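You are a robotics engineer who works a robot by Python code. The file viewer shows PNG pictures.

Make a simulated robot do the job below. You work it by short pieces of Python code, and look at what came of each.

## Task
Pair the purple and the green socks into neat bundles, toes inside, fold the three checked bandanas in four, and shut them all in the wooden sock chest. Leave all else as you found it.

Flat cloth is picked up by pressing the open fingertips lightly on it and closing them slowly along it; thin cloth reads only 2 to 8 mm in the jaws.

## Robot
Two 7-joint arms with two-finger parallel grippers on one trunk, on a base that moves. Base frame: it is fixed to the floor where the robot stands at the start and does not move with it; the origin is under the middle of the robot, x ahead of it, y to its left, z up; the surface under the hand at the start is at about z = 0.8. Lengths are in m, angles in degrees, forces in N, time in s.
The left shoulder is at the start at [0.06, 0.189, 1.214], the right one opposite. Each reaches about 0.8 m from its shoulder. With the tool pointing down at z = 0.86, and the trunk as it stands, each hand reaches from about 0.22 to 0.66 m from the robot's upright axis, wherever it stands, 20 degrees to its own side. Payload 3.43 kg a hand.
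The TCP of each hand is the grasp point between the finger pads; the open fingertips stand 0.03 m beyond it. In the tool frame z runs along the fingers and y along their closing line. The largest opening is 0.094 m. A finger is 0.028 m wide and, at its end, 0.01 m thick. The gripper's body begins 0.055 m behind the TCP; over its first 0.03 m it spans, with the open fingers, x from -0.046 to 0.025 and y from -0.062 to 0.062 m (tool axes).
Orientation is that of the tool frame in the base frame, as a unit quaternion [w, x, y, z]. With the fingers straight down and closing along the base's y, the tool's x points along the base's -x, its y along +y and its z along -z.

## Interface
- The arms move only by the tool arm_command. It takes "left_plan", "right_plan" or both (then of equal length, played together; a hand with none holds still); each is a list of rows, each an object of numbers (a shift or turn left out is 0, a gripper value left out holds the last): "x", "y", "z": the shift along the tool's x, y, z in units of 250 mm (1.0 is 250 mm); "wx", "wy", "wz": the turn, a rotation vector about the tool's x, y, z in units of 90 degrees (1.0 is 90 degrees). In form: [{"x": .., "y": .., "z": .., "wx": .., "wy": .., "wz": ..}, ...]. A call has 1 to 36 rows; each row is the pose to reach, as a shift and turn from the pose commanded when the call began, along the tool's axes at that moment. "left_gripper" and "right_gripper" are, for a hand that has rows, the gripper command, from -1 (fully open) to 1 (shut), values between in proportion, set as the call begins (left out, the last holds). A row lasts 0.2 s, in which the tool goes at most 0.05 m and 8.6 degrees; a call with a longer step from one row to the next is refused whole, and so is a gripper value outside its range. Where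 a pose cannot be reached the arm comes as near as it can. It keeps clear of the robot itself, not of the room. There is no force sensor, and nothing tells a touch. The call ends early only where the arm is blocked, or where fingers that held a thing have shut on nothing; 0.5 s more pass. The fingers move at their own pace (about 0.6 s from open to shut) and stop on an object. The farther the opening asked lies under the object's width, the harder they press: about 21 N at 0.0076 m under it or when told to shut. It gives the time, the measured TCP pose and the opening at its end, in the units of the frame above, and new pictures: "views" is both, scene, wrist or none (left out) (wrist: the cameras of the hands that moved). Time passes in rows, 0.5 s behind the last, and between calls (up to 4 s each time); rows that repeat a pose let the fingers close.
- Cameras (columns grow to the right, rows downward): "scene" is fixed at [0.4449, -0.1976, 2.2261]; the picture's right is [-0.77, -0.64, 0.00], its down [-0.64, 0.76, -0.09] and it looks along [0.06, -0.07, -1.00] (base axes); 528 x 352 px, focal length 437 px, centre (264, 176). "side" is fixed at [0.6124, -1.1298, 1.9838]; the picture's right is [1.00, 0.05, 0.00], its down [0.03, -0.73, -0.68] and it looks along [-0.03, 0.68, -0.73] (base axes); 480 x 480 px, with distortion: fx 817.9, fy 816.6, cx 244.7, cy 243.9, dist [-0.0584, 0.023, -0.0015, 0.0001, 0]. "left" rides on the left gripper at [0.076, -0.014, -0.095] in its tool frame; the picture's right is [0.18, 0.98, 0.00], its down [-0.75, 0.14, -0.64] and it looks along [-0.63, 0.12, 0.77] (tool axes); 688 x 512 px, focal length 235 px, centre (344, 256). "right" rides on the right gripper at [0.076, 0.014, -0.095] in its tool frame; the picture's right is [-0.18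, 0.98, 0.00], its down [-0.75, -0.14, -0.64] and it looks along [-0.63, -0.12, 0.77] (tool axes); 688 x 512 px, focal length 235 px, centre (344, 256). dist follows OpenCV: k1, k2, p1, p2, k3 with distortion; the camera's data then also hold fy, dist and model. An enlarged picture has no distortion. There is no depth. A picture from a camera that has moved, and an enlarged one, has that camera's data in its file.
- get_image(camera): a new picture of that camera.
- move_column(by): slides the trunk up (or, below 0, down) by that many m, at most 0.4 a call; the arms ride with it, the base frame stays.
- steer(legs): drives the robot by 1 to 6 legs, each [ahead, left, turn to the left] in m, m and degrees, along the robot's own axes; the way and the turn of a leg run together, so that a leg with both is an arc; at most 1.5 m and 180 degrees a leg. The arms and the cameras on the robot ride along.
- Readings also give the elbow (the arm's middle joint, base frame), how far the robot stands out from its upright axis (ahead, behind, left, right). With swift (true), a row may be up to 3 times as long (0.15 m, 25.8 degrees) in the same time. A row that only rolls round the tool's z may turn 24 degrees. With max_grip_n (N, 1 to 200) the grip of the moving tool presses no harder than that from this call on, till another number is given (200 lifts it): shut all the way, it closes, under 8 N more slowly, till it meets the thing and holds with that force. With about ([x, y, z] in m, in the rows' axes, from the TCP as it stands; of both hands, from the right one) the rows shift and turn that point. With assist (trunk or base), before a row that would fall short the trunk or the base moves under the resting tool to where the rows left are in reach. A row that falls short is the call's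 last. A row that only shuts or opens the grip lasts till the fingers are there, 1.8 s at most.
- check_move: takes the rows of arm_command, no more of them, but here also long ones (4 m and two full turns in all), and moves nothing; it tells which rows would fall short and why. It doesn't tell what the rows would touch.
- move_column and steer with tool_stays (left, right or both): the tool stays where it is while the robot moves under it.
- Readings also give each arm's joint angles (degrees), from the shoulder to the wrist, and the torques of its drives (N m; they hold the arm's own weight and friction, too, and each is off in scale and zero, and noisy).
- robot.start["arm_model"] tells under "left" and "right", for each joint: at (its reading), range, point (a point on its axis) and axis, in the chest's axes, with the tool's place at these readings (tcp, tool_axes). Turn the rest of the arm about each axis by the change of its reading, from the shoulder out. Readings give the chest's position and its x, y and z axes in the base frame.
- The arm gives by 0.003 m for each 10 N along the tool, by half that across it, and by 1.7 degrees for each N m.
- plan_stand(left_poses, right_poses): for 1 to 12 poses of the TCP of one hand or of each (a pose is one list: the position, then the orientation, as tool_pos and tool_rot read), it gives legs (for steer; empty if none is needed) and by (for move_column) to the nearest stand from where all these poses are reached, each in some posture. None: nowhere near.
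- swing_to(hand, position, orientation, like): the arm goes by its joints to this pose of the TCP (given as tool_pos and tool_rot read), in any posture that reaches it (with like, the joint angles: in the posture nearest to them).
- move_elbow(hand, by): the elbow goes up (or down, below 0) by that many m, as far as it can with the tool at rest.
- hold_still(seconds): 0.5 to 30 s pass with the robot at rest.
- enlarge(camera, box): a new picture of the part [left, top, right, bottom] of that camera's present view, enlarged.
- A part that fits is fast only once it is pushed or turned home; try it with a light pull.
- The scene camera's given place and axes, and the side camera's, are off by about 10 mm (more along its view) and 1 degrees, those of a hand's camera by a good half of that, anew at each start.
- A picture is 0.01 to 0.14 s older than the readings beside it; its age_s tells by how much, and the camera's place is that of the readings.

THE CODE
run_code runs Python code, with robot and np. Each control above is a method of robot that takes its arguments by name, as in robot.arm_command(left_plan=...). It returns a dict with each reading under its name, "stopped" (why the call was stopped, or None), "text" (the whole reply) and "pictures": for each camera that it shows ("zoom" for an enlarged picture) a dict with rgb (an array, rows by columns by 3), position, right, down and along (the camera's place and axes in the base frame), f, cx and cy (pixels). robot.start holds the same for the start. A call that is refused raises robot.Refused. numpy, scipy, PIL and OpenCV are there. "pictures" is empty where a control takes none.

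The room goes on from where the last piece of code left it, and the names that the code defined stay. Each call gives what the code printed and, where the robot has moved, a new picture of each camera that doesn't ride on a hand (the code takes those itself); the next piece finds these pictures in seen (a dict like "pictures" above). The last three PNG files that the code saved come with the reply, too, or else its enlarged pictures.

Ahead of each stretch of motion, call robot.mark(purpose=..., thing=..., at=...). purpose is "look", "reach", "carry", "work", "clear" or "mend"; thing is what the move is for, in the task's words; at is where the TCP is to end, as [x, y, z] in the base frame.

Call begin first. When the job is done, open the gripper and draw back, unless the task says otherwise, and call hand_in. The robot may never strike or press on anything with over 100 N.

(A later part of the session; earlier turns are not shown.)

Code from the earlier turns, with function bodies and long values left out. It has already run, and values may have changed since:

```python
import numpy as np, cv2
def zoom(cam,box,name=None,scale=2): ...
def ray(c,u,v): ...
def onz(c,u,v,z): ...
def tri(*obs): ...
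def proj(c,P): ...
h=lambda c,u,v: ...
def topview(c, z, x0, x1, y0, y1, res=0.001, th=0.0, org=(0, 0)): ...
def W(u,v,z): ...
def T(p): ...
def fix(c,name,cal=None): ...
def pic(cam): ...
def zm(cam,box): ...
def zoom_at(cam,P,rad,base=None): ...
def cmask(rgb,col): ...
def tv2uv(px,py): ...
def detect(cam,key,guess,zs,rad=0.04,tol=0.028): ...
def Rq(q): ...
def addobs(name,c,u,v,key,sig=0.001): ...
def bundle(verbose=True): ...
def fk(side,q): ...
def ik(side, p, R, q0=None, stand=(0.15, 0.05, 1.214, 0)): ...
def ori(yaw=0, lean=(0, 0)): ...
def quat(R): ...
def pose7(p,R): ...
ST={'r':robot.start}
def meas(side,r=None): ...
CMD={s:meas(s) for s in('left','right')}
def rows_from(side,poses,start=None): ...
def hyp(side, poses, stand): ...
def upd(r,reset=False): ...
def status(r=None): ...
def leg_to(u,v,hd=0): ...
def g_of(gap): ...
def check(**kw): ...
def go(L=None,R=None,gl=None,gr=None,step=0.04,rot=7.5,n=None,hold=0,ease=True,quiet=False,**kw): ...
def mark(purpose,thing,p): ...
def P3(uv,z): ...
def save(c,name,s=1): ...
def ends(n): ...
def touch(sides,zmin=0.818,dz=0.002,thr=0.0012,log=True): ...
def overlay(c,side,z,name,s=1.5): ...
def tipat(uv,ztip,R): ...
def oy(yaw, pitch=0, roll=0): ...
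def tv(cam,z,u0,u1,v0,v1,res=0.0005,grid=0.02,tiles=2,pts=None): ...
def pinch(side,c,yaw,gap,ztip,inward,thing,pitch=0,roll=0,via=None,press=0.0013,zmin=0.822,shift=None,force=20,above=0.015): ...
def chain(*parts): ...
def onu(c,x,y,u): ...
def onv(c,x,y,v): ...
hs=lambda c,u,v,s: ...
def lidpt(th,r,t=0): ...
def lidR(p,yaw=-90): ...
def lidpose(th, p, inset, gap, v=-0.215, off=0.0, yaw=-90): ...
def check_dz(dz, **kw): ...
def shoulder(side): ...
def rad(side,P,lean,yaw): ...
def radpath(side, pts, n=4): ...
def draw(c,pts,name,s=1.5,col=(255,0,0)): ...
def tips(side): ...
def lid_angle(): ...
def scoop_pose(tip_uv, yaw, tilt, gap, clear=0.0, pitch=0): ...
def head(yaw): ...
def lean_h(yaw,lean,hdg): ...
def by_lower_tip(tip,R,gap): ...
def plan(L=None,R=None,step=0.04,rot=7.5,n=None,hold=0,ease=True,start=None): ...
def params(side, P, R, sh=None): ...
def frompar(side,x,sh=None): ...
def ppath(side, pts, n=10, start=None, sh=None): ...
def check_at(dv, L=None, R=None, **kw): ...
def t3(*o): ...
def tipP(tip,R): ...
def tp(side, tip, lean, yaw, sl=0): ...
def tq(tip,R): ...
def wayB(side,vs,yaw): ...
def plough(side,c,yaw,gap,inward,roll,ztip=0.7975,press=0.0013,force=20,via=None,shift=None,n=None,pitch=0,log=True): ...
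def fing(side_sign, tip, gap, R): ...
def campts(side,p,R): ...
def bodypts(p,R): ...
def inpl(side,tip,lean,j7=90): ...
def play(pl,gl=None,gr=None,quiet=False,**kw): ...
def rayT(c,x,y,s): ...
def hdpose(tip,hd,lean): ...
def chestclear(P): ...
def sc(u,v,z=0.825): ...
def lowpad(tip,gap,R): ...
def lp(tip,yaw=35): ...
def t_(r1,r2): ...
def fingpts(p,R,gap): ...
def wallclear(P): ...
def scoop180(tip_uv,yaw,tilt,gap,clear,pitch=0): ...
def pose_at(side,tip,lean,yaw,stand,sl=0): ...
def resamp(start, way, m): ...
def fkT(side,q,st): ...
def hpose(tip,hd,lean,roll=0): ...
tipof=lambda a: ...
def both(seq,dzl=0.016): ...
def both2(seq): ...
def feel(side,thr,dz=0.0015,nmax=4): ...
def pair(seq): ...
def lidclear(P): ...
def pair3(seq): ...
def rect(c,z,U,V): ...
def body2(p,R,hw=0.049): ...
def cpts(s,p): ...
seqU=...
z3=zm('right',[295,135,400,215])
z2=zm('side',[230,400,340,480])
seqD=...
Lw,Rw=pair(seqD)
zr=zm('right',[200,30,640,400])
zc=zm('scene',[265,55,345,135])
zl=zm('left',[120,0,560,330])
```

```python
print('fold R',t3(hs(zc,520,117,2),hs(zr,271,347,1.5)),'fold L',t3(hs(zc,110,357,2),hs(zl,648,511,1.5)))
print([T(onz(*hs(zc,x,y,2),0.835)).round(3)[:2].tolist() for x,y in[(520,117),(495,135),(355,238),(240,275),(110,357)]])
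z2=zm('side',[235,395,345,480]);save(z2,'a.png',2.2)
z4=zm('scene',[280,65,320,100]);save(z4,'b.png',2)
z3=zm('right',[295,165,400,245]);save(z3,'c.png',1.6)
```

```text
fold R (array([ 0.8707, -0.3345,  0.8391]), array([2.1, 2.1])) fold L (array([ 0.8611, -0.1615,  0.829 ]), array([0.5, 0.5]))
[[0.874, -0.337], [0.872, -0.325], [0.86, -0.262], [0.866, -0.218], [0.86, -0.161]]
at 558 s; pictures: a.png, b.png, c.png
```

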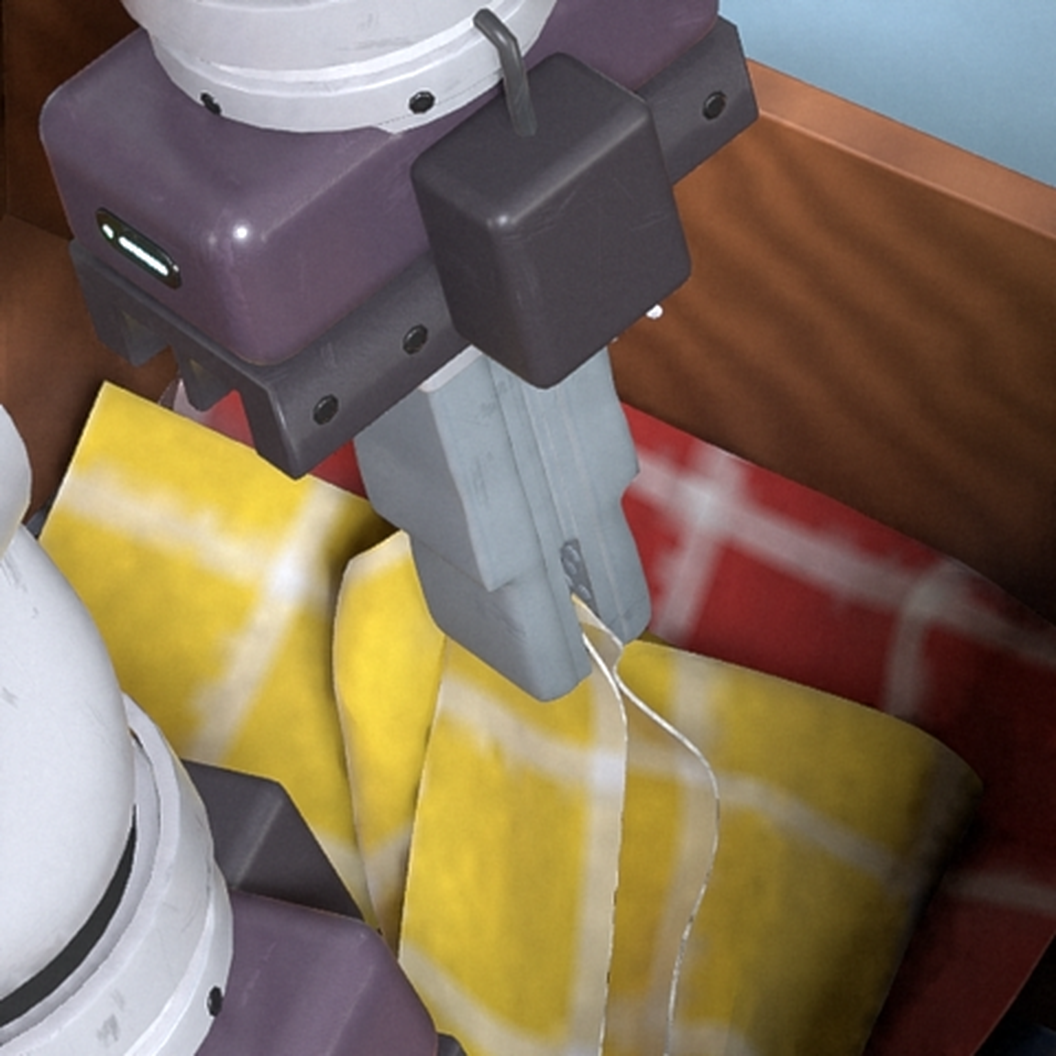

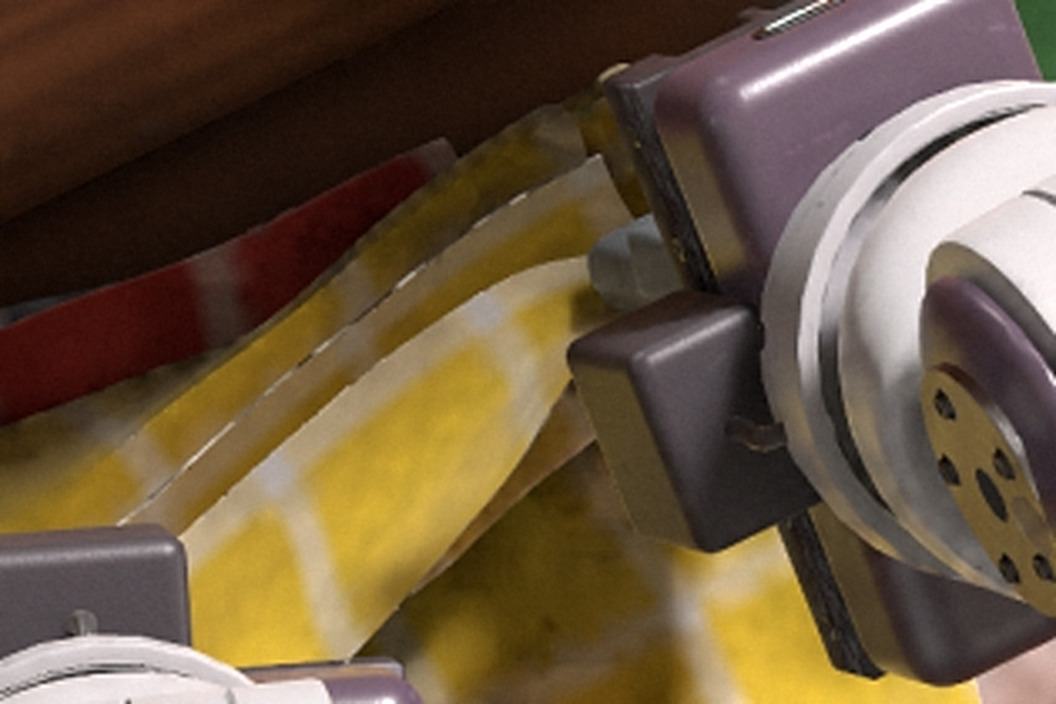

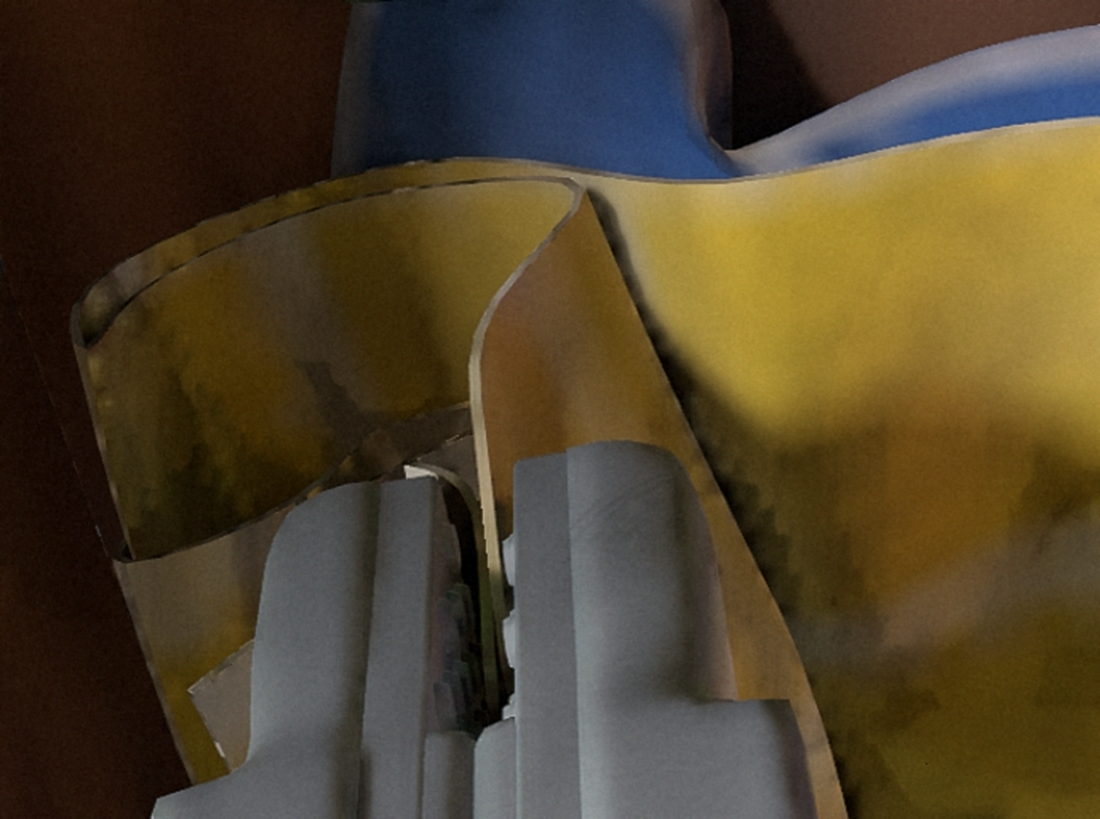

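```python
Rw=ppath('right',[tp('right',(0.818,-0.324,0.850),17,90),tp('right',(0.79,-0.319,0.846),9,90),tp('right',(0.745,-0.314,0.846),4,90)])
t=check(R=Rw)
print([(float(wallclear(body2(*p,0.054))),float(wallclear(cpts('right',p))),float(fingpts(*p,0.014)[:,2].min().round(3))) for p in Rw[4::5]])
if 'short' not in t:
    mark('work','yellow checked bandana',Rw[-1][0])
    pl=plan(R=Rw,n=11);pl['right']=[CMD['right']]*2+pl['right']
    r=play(pl,None,0.70,False)
    zr=zm('right',[150,30,590,400]);save(zr,'a.png',1.5)
    zc=zm('scene',[265,55,345,135]);save(zc,'b.png',2)
    zl=zm('left',[80,0,520,330]);save(zl,'c.png',1.5)
```

```text
4 rows: every row is in reach
[(0.058, 0.088, 0.846), (0.058, 0.087, 0.845), (0.062, 0.083, 0.844), (0.055, 0.075, 0.843), (0.041, 0.062, 0.844), (0.019, 0.044, 0.845)]
left pos [ 0.7836 -0.1882  0.9044] err mm [0.8 0.4 0. ] deg [-0.1 -0.1  0.1] gap 0.0023 q [-19.9, 60.1, 29.5, 47.1, 0.3, 24.1, -1.8]
right pos [ 0.7425 -0.313   0.8765] err mm [-0.4  1.2  0.6] deg [-0.  -0.1  0.1] gap 0.0939 q [-6.4, 67.4, 10.3, 68.5, -0.1, 29.5, -83.9]
t 561.1 stand [ 0.1806 -0.173 ] -0.5 chest z 1.2267 stopped None
at 561 s; pictures: scene, side, a.png, b.png, c.png
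```

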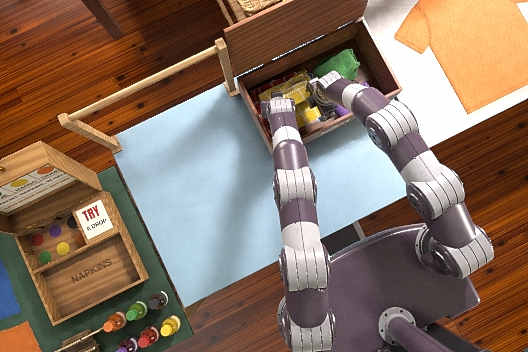

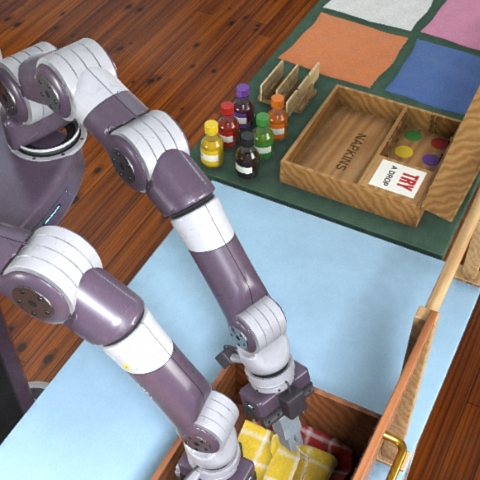

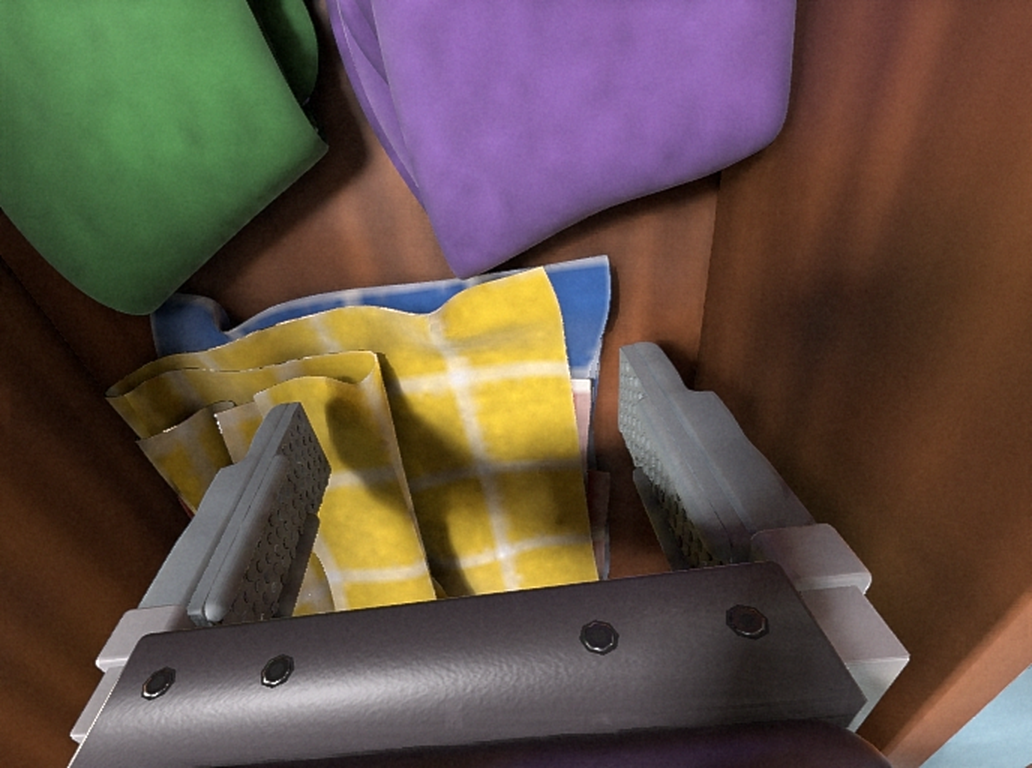

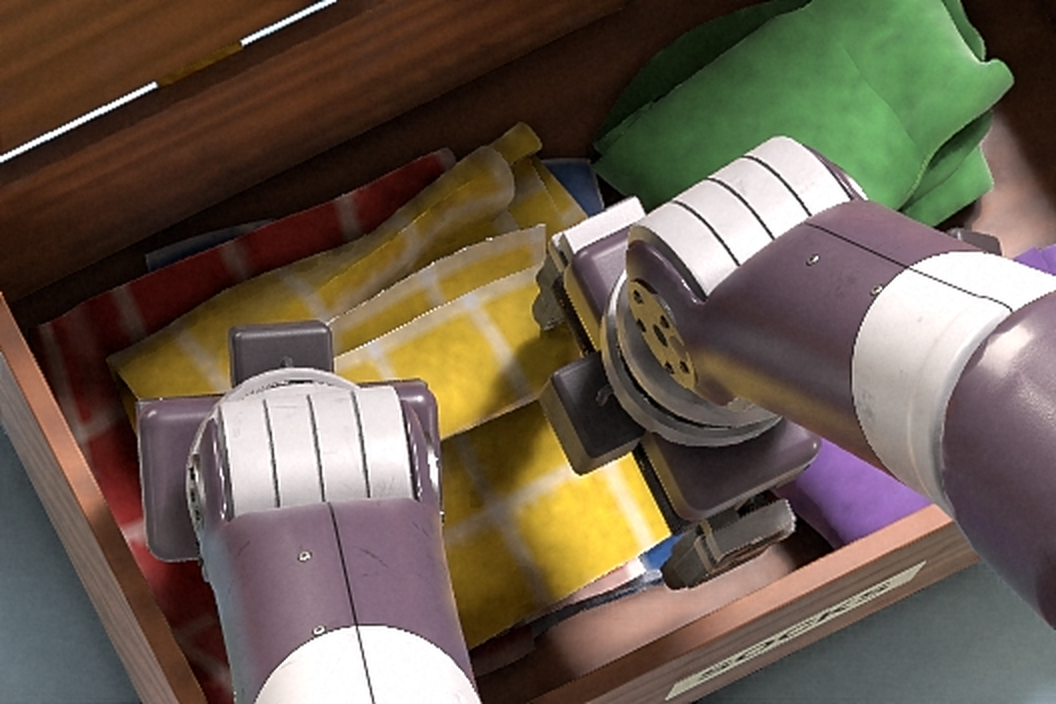

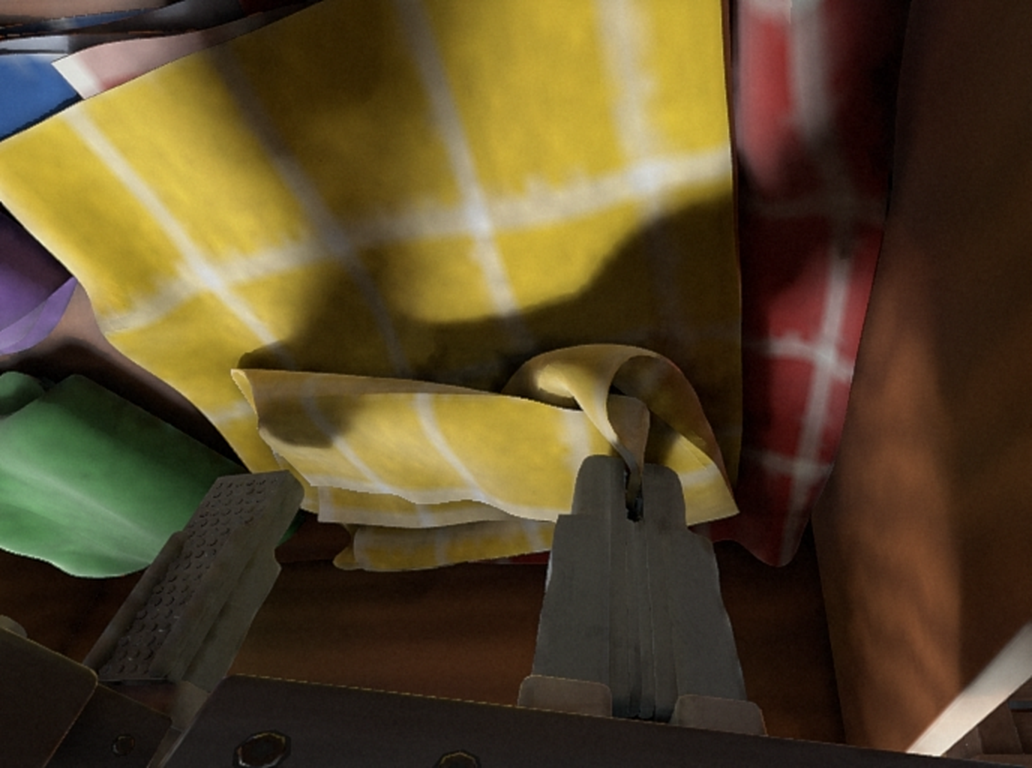

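```python
Lw=ppath('left',[tp('left',(0.778,-0.194,0.885),16,-22),tp('left',(0.745,-0.19,0.925),14,-22),tp('left',(0.70,-0.15,1.0),16,-20),tp('left',(0.58,-0.02,1.03),20,-8)])
Rw=ppath('right',[tp('right',(0.742,-0.314,0.855),4,90),tp('right',(0.745,-0.314,0.875),6,90),tp('right',(0.755,-0.314,0.895),9,90),tp('right',(0.765,-0.314,0.91),12,90)])
t=check(L=Lw,R=Rw)
print([(float(wallclear(body2(*p,0.054))),float(wallclear(cpts('left',p))),float(wallclear(fingpts(*p,0.03)))) for p in Lw[4::5]])
print([(float(wallclear(body2(*p,0.062))),float(wallclear(fingpts(*p,0.094)))) for p in Rw[4::5]])
q=np.array(ST['r']['left_joint angles'])
for p in Lw[9::10]:
    q,e=ik('left',*p,q,stand=(0.1806,-0.173,1.227,0));print(q.round(0),round(e,4))
```

```text
11 rows: every row is in reach
[(0.019, 0.026, 0.022), (0.025, 0.033, 0.023), (0.045, 0.058, 0.028), (0.066, 0.083, 0.03), (0.109, 0.13, 0.036), (0.14, 0.165, 0.061), (0.173, 0.213, 0.088), (0.207, 0.271, 0.14)]
[(0.009, 0.0), (0.008, 0.0), (0.013, 0.003), (0.02, 0.004), (0.028, 0.007), (0.037, 0.014), (0.043, 0.021), (0.049, 0.027)]
[-21.  61.  26.  48.  -0.  29.  -1.] 0.0
[-22.  51.  25.  63.  -0.  27.   0.] 0.0
[-20.  31.  26.  86.  -0.  21.   0.] 0.0
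[ -6.   0.  39. 118.  -6.   3.   5.] 0.0
at 561 s; pictures: scene, side
```

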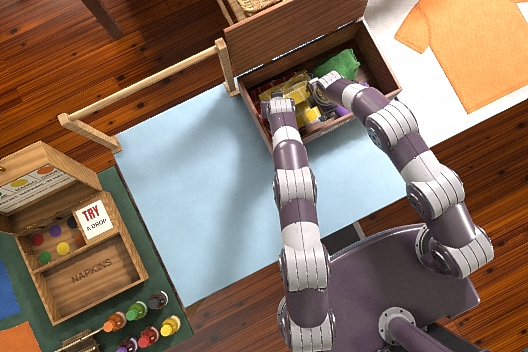

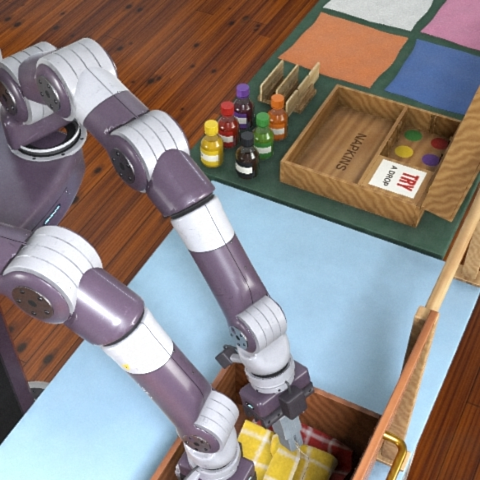

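```python
Lw=ppath('left',[tp('left',(0.778,-0.196,0.885),16,-22),tp('left',(0.745,-0.192,0.925),14,-22),tp('left',(0.70,-0.15,1.0),13,-20),tp('left',(0.59,-0.02,1.03),8,-8)])
Rw=ppath('right',[tp('right',(0.747,-0.314,0.857),4,90),tp('right',(0.752,-0.314,0.877),6,90),tp('right',(0.76,-0.314,0.897),9,90),tp('right',(0.77,-0.314,0.91),12,90)])
t=check(L=Lw,R=Rw)
if 'short' not in t:
    mark('clear','yellow checked bandana',Lw[-1][0])
    pl=plan(L=Lw,R=Rw,step=0.035,rot=6)
    for s in pl: pl[s]=[CMD[s]]*2+pl[s]
    r=play(pl,0.028,0.075,False)
    zr=zm('right',[150,60,590,400]);save(zr,'a.png',1.5)
    zc=zm('scene',[255,60,335,140]);save(zc,'b.png',2)
    z2=zm('side',[225,385,365,480]);save(z2,'c.png',2.0)
```

```text
10 rows: every row is in reach
left pos [ 0.5862 -0.0183  1.0594] err mm [ 0.4  1.3 -0.3] deg [-0.4 -0.2  0. ] gap 0.0283 q [-4.5, 0.4, 45.1, 101.9, 1.0, 24.3, -4.0]
right pos [ 0.7637 -0.3128  0.94  ] err mm [-0.   1.8  0.7] deg [-0.2  0.1  0.1] gap 0.0749 q [-6.2, 57.2, 11.3, 75.0, -0.5, 24.4, -83.8]
t 564.6 stand [ 0.1806 -0.173 ] -0.5 chest z 1.227 stopped None
at 565 s; pictures: scene, side, a.png, b.png, c.png
```

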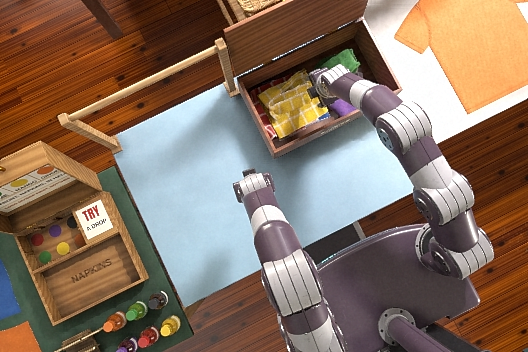

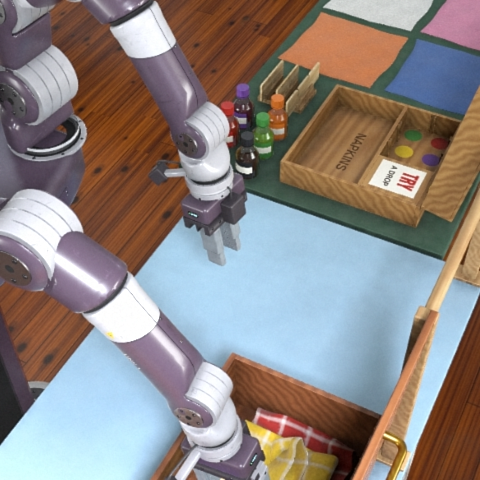

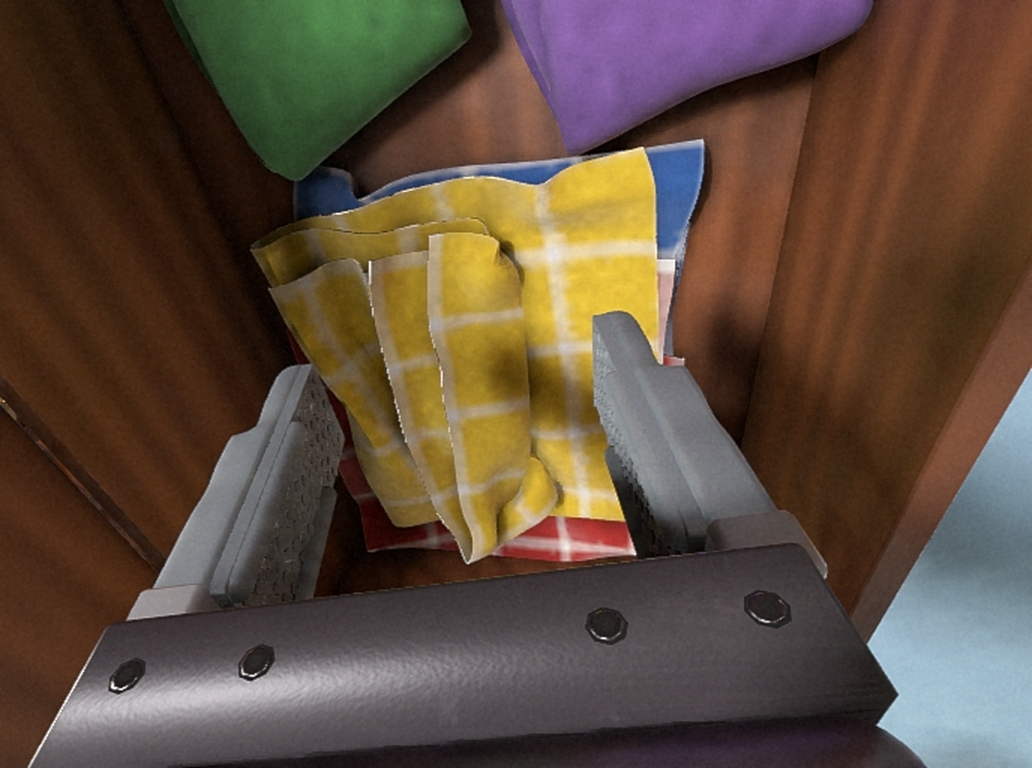

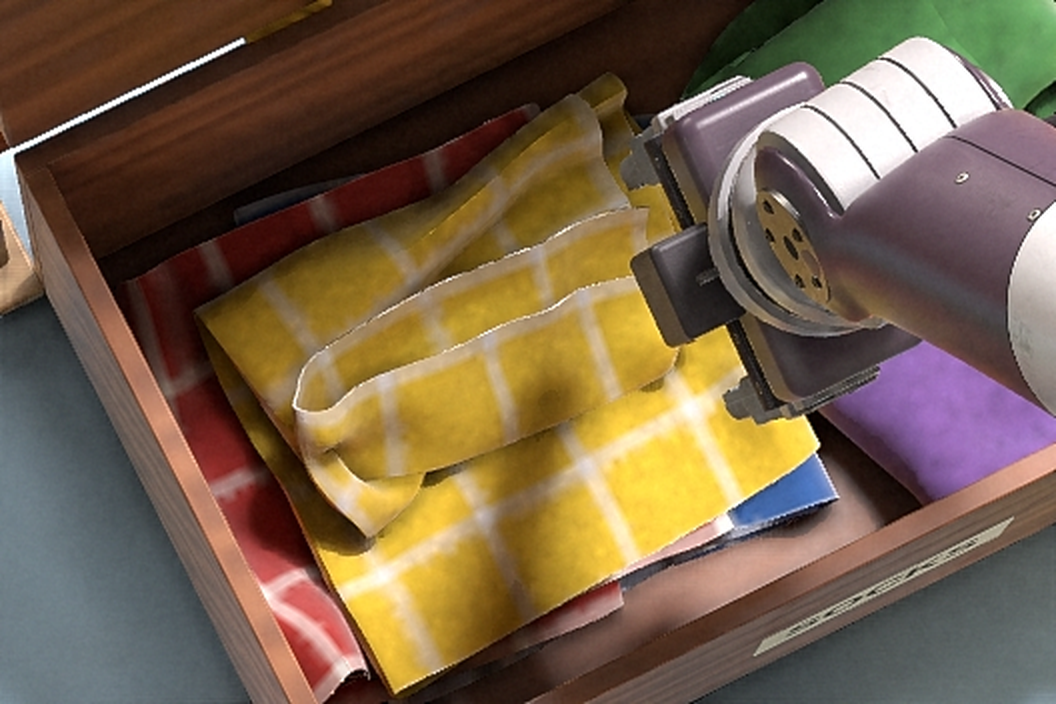

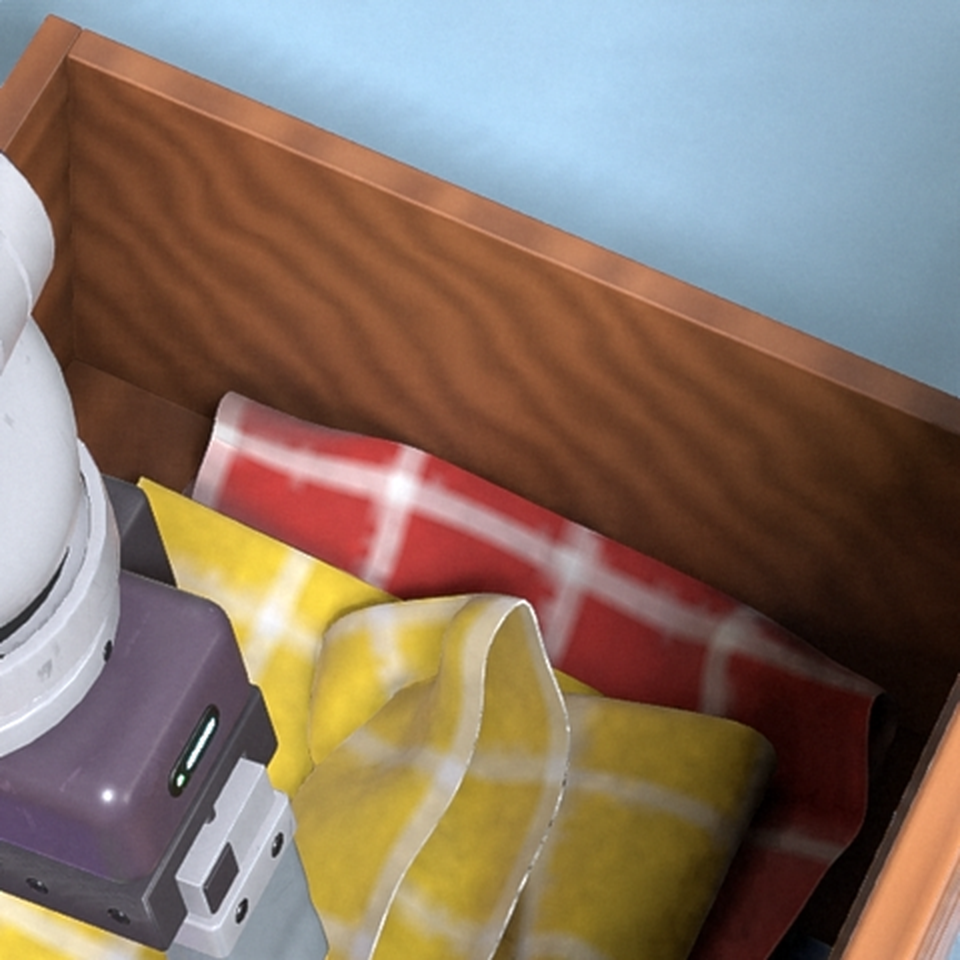

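```python
C=lambda x,y:hs(zc,x,y,2);Rr=lambda x,y:hs(zr,x,y,1.5);S=lambda x,y:hs(z2,x,y,2)
for nm,o in dict(corner=[C(297,408),Rr(470,562),S(525,600)],farR=[C(647,208),Rr(370,262)],farA=[C(325,355),S(565,790)],farB=[C(430,290),Rr(408,432)],farC=[C(540,248),Rr(388,350)],
  nearA=[C(387,375),Rr(462,478),S(460,775)],nearB=[C(490,338),Rr(450,415)],nearC=[C(585,292),Rr(432,325)],crestA=[C(398,475),Rr(528,460)],crestB=[C(512,440),Rr(528,405)],crestC=[C(615,392),Rr(522,312)],belly=[C(372,535),Rr(557,495)],
  foldfarR=[C(578,96),Rr(271,288)],foldR=[C(612,73),Rr(252,245)],foldL=[C(196,312),Rr(395,525),S(765,735)],lowA=[C(385,578),S(265,628)],lowB=[C(483,520),Rr(575,432)],lowC=[C(590,465),Rr(563,350)],lowD=[C(688,405),Rr(552,252)],upA=[C(265,285),S(700,835)]).items():
    print(nm,t3(*o))
z3=zm('right',[260,140,420,320]);save(z3,'a.png',1.7)
z4=zm('scene',[265,68,320,120]);save(z4,'b.png',2.2)
```

```text
corner (array([ 0.8022, -0.1723,  0.8734]), array([0.7, 1.6, 1.2]))
farR (array([ 0.8185, -0.3236,  0.8455]), array([0.7, 0.7]))
farA (array([ 0.824 , -0.1946,  0.8413]), array([0.8, 0.8]))
farB (array([ 0.8255, -0.2388,  0.8471]), array([1., 1.]))
farC (array([ 0.8235, -0.2827,  0.8428]), array([0.3, 0.3]))
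nearA (array([ 0.8037, -0.2089,  0.8509]), array([1.6, 2. , 2.5]))
nearB (array([ 0.8004, -0.2502,  0.849 ]), array([0.1, 0.1]))
nearC (array([ 0.8024, -0.2909,  0.8386]), array([0.4, 0.4]))
crestA (array([ 0.7732, -0.2009,  0.8275]), array([1.3, 1.3]))
crestB (array([ 0.7665, -0.243 ,  0.8341]), array([0.2, 0.2]))
crestC (array([ 0.7664, -0.2866,  0.8256]), array([0.9, 0.9]))
belly (array([ 0.7576, -0.1814,  0.8343]), array([0.1, 0.1]))
foldfarR (array([ 0.8656, -0.3188,  0.8471]), array([2.1, 2.1]))
foldR (array([ 0.8695, -0.3352,  0.8414]), array([2., 2.]))
foldL (array([ 0.8579, -0.1599,  0.84  ]), array([0.9, 1.9, 1.1]))
lowA (array([ 0.743 , -0.1799,  0.824 ]), array([0.1, 0.1]))
lowB (array([ 0.746 , -0.221 ,  0.8284]), array([0.5, 0.5]))
lowC (array([ 0.7484, -0.2661,  0.8244]), array([1.2, 1.2]))
lowD (array([ 0.7516, -0.3094,  0.821 ]), array([0.3, 0.3]))
upA (array([ 0.8561, -0.1882,  0.8382]), array([1.2, 1.2]))
at 565 s; pictures: a.png, b.png
```

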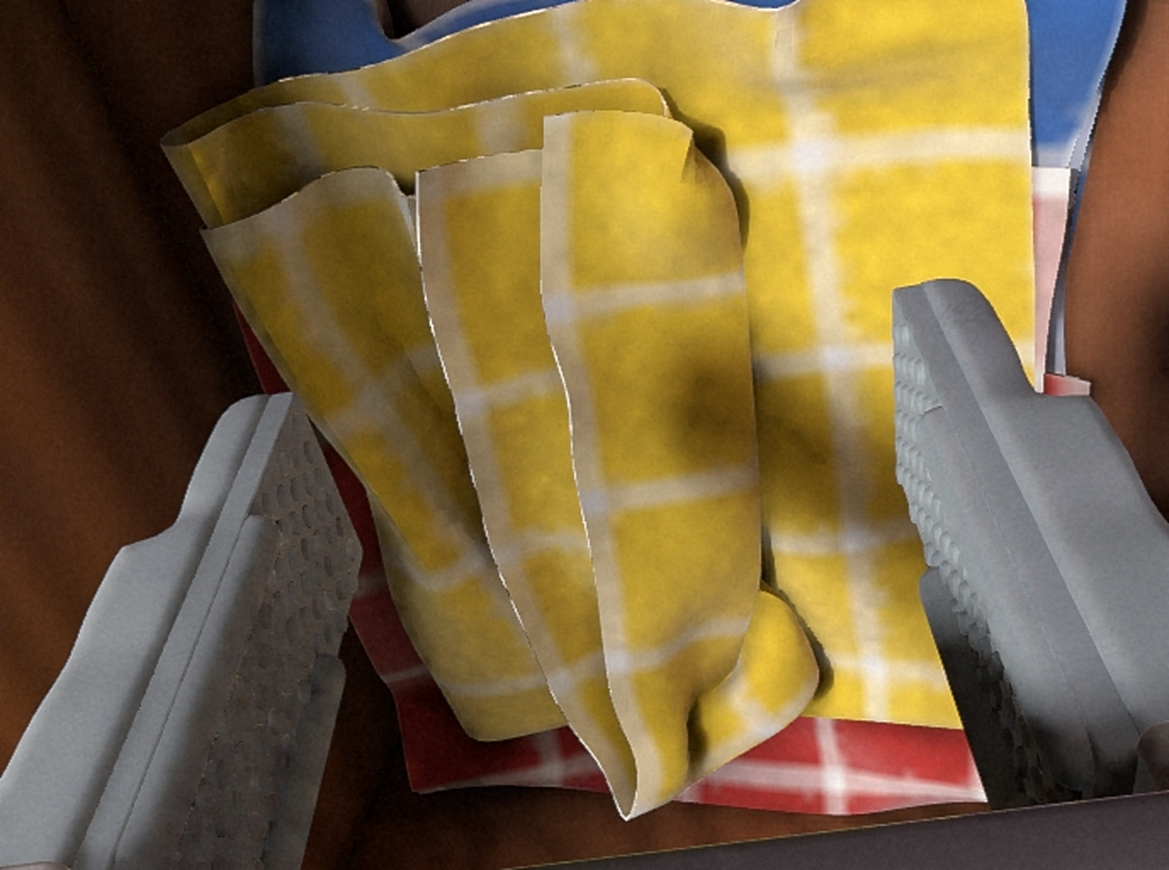

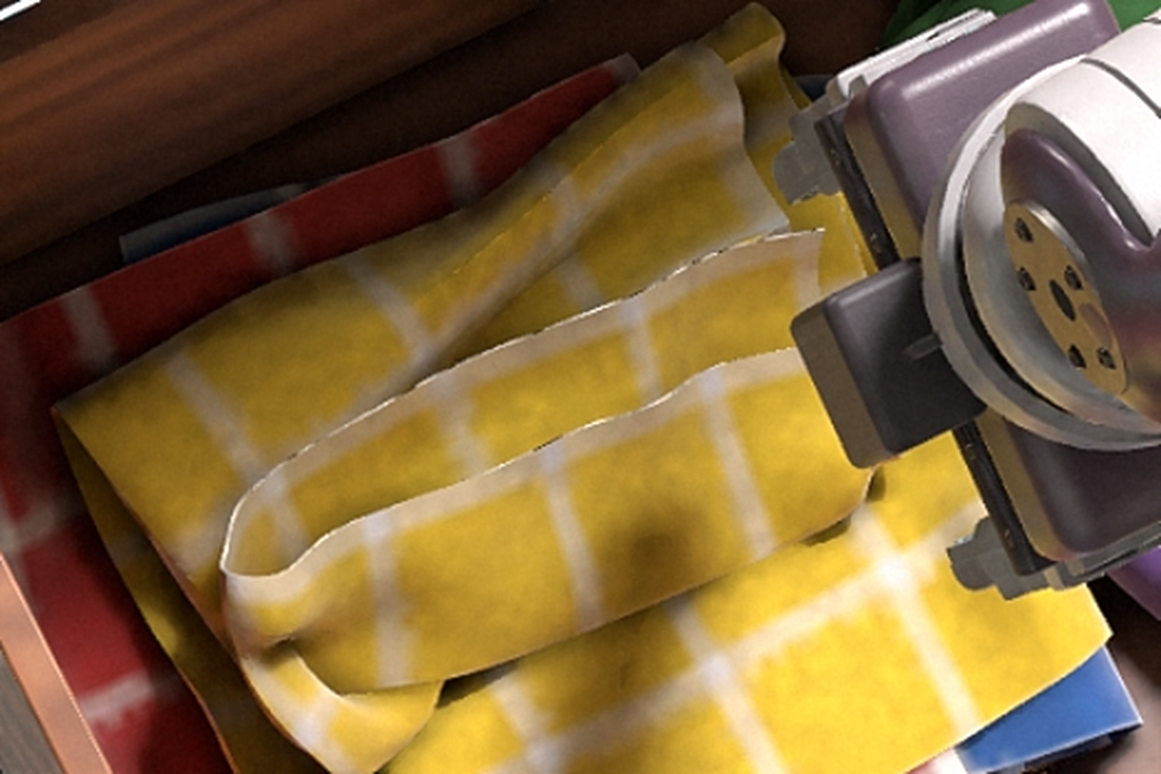

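```python
Rw=ppath('right',[tp('right',(0.795,-0.26,0.885),5,90),tp('right',(0.803,-0.238,0.858),1,90),tp('right',(0.802,-0.237,0.834),0,90)])
t=check(R=Rw)
if 'short' not in t:
    mark('reach','yellow checked bandana',Rw[-1][0])
    r=go(R=Rw,gr=0.014,n=9)
    print(r['right_joint torques'] if 'right_joint torques' in r else [k for k in r])
    zr=zm('right',[230,100,500,330]);save(zr,'a.png',1.5)
    z2=zm('side',[225,385,365,480]);save(z2,'b.png',2.0)
    zc=zm('scene',[255,60,335,140]);save(zc,'c.png',2)
```

```text
4 rows: right hand would fall short: row 3, 4 (row 3: joint 6 at its end (1 is at the shoulder); short by 0.01 m and 1.0 degrees; no clear posture reaches the last pose from here; it does with the base 0.1 m ahead and 0.0 to the left; it does with the tool turned by [-6.0, -14.0, 0.0] degrees about the base axes; with assist the robot looks for a place from which the rows are in reach)
at 565 s; pictures: scene, side
```

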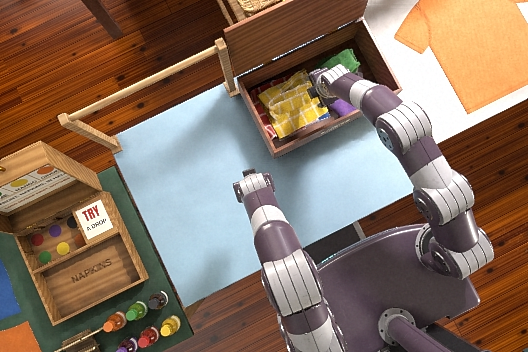

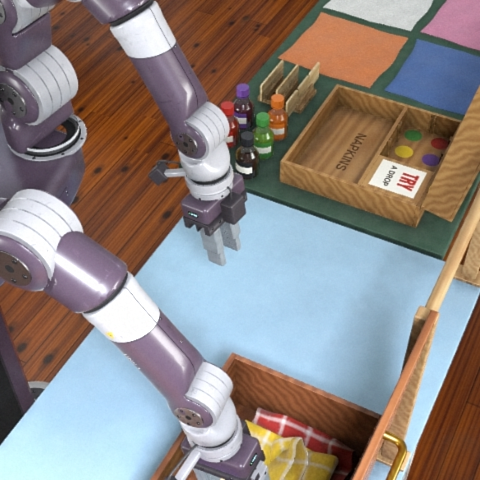

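```python
for ln in (4,6,8,10):
    Rw=ppath('right',[tp('right',(0.795,-0.26,0.885),ln+2,90),tp('right',(0.803,-0.238,0.858),ln,90),tp('right',(0.802,-0.237,0.832),ln,90)])
    t=check(R=Rw);q,e=ik('right',*Rw[-1],np.array(ST['r']['right_joint angles']),stand=(0.1806,-0.173,1.227,0));print(ln,q.round(0),round(e,4))
```

```text
4 rows: every row is in reach
4 [-12.  91.  -1.  34.   0.  52. -78.] 0.0
4 rows: every row is in reach
6 [-12.  88.   0.  41.   0.  46. -78.] 0.0
4 rows: every row is in reach
8 [-12.  85.   2.  45.   0.  40. -78.] 0.0
4 rows: every row is in reach
10 [-12.  82.   5.  48.   0.  36. -78.] 0.0
at 565 s; pictures: scene, side
```

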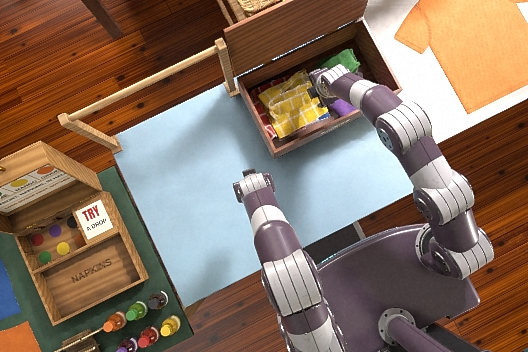

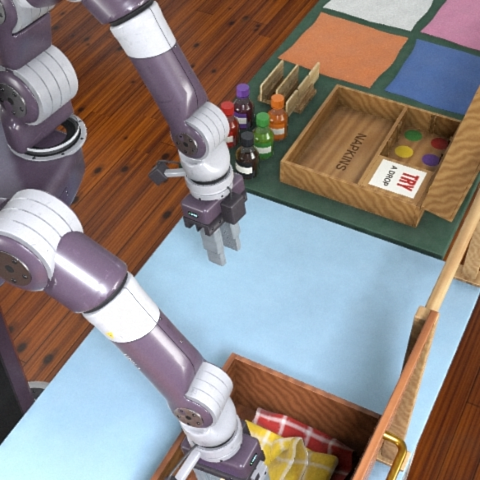

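```python
Rw=ppath('right',[tp('right',(0.795,-0.26,0.885),7,90),tp('right',(0.803,-0.238,0.858),5,90),tp('right',(0.802,-0.237,0.834),5,90)])
t=check(R=Rw)
if 'short' not in t:
    mark('reach','yellow checked bandana',Rw[-1][0])
    r=go(R=Rw,gr=0.014,n=9)
    print(r['right_joint torques'])
    zr=zm('right',[230,100,500,330]);save(zr,'a.png',1.5)
    z2=zm('side',[225,385,365,480]);save(z2,'b.png',2.0)
    zc=zm('scene',[255,60,335,140]);save(zc,'c.png',2)
```

```text
4 rows: every row is in reach
left pos [ 0.5855 -0.0177  1.0594] err mm [-0.3  1.9 -0.3] deg [-0.3 -0.2  0. ] gap 0.0283 q [-4.5, 0.3, 45.1, 102.0, 0.8, 24.3, -3.8]
right pos [ 0.7995 -0.2356  0.8643] err mm [0.1 2.  0.4] deg [-0.2 -0.1 -0. ] gap 0.0138 q [-13.5, 87.7, -0.9, 40.7, -0.3, 47.2, -76.6]
t 566.9 stand [ 0.1806 -0.173 ] -0.5 chest z 1.227 stopped None
[0.72, -19.51, -11.14, -4.3, -0.08, -0.16, -0.09]
at 568 s; pictures: scene, side, a.png, b.png, c.png
```

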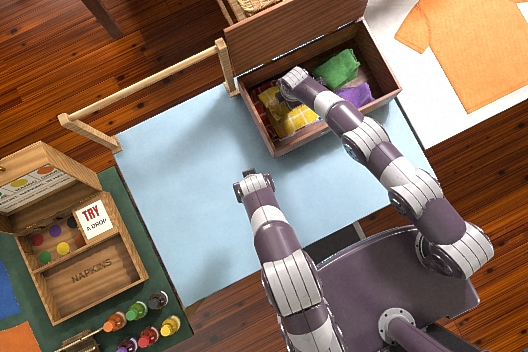

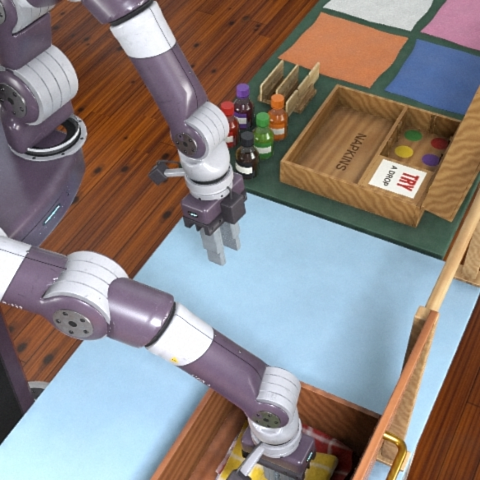

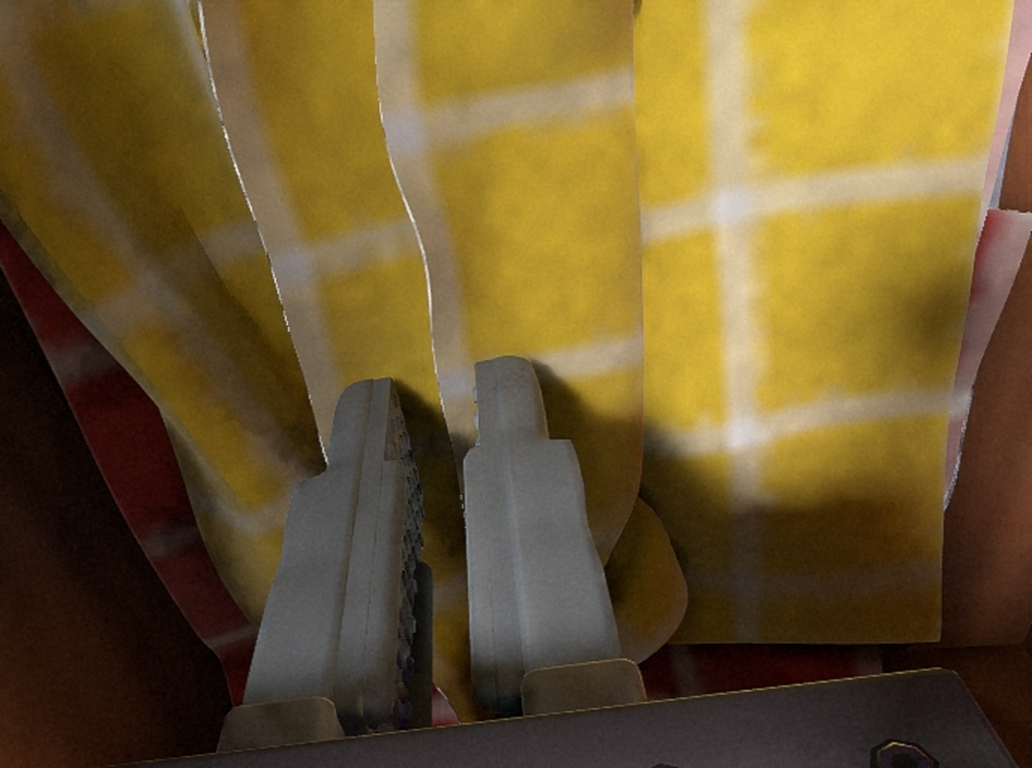

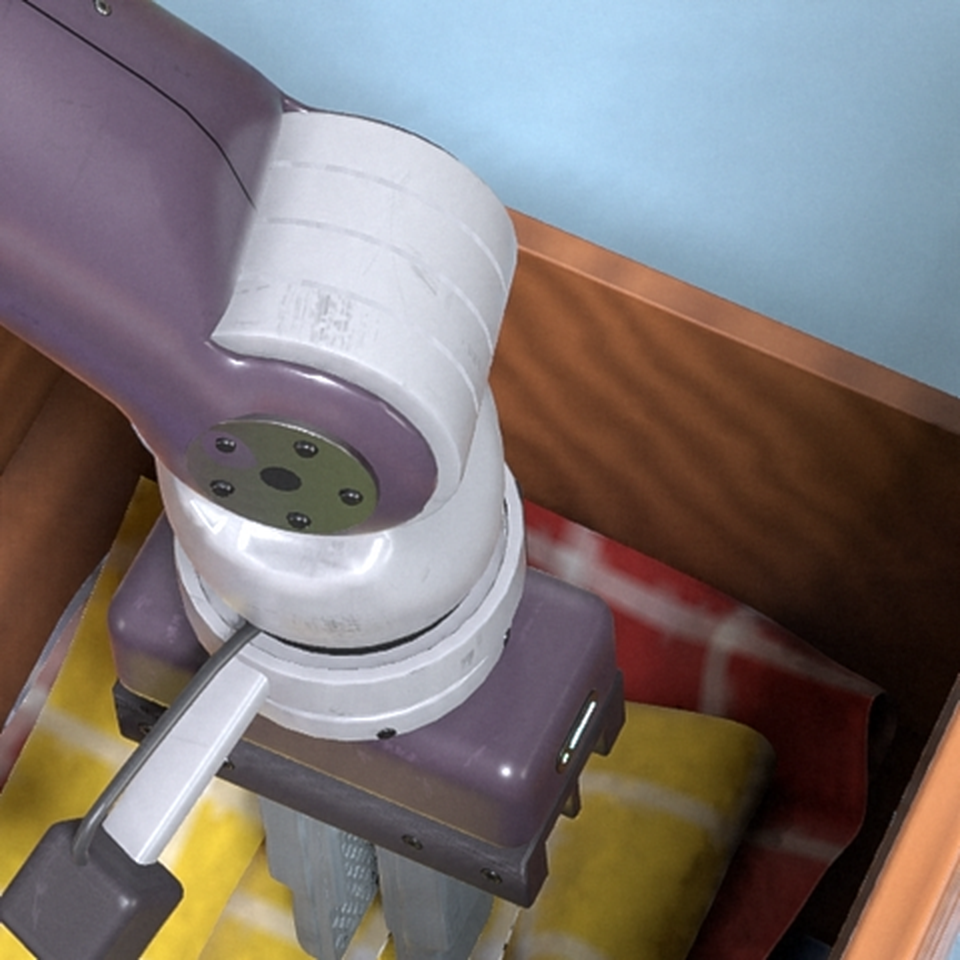

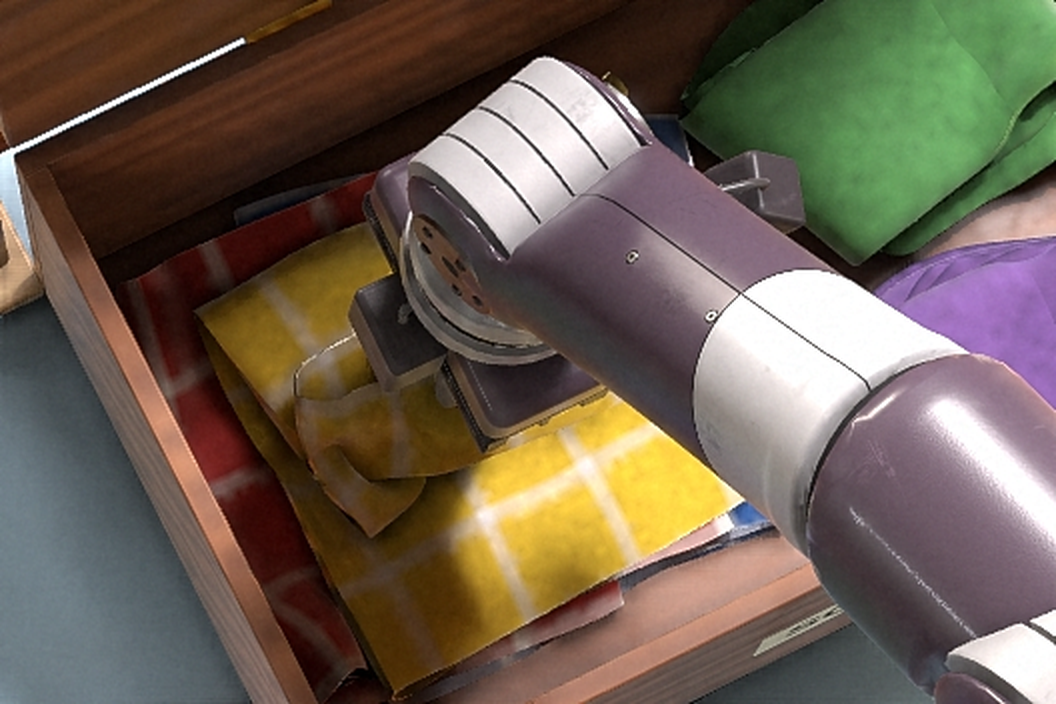

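```python
Rw=ppath('right',[tp('right',(0.799,-0.237,0.8305),4.5,90),tp('right',(0.772,-0.237,0.8295),1.5,90)])
t=check(R=Rw)
if 'short' not in t:
    mark('work','yellow checked bandana',Rw[-1][0])
    r=go(R=Rw,n=6)
    print(r['right_joint torques'])
    zr=zm('right',[170,40,560,330]);save(zr,'a.png',1.5)
    zc=zm('scene',[255,60,335,140]);save(zc,'c.png',2)
```

```text
1 rows: every row is in reach
left pos [ 0.5856 -0.0177  1.0594] err mm [-0.2  1.9 -0.3] deg [-0.3 -0.2  0. ] gap 0.0283 q [-4.5, 0.3, 45.1, 101.9, 0.8, 24.3, -3.8]
right pos [ 0.7712 -0.2348  0.8597] err mm [-0.1  2.4  0.2] deg [-0.1 -0.3 -0.1] gap 0.0138 q [-14.3, 82.4, 2.9, 48.1, -0.4, 44.8, -75.8]
t 569.3 stand [ 0.1806 -0.173 ] -0.5 chest z 1.227 stopped None
[0.69, -18.86, -10.7, -4.35, -0.07, 0.02, -0.1]
at 569 s; pictures: scene, side, a.png, c.png
```

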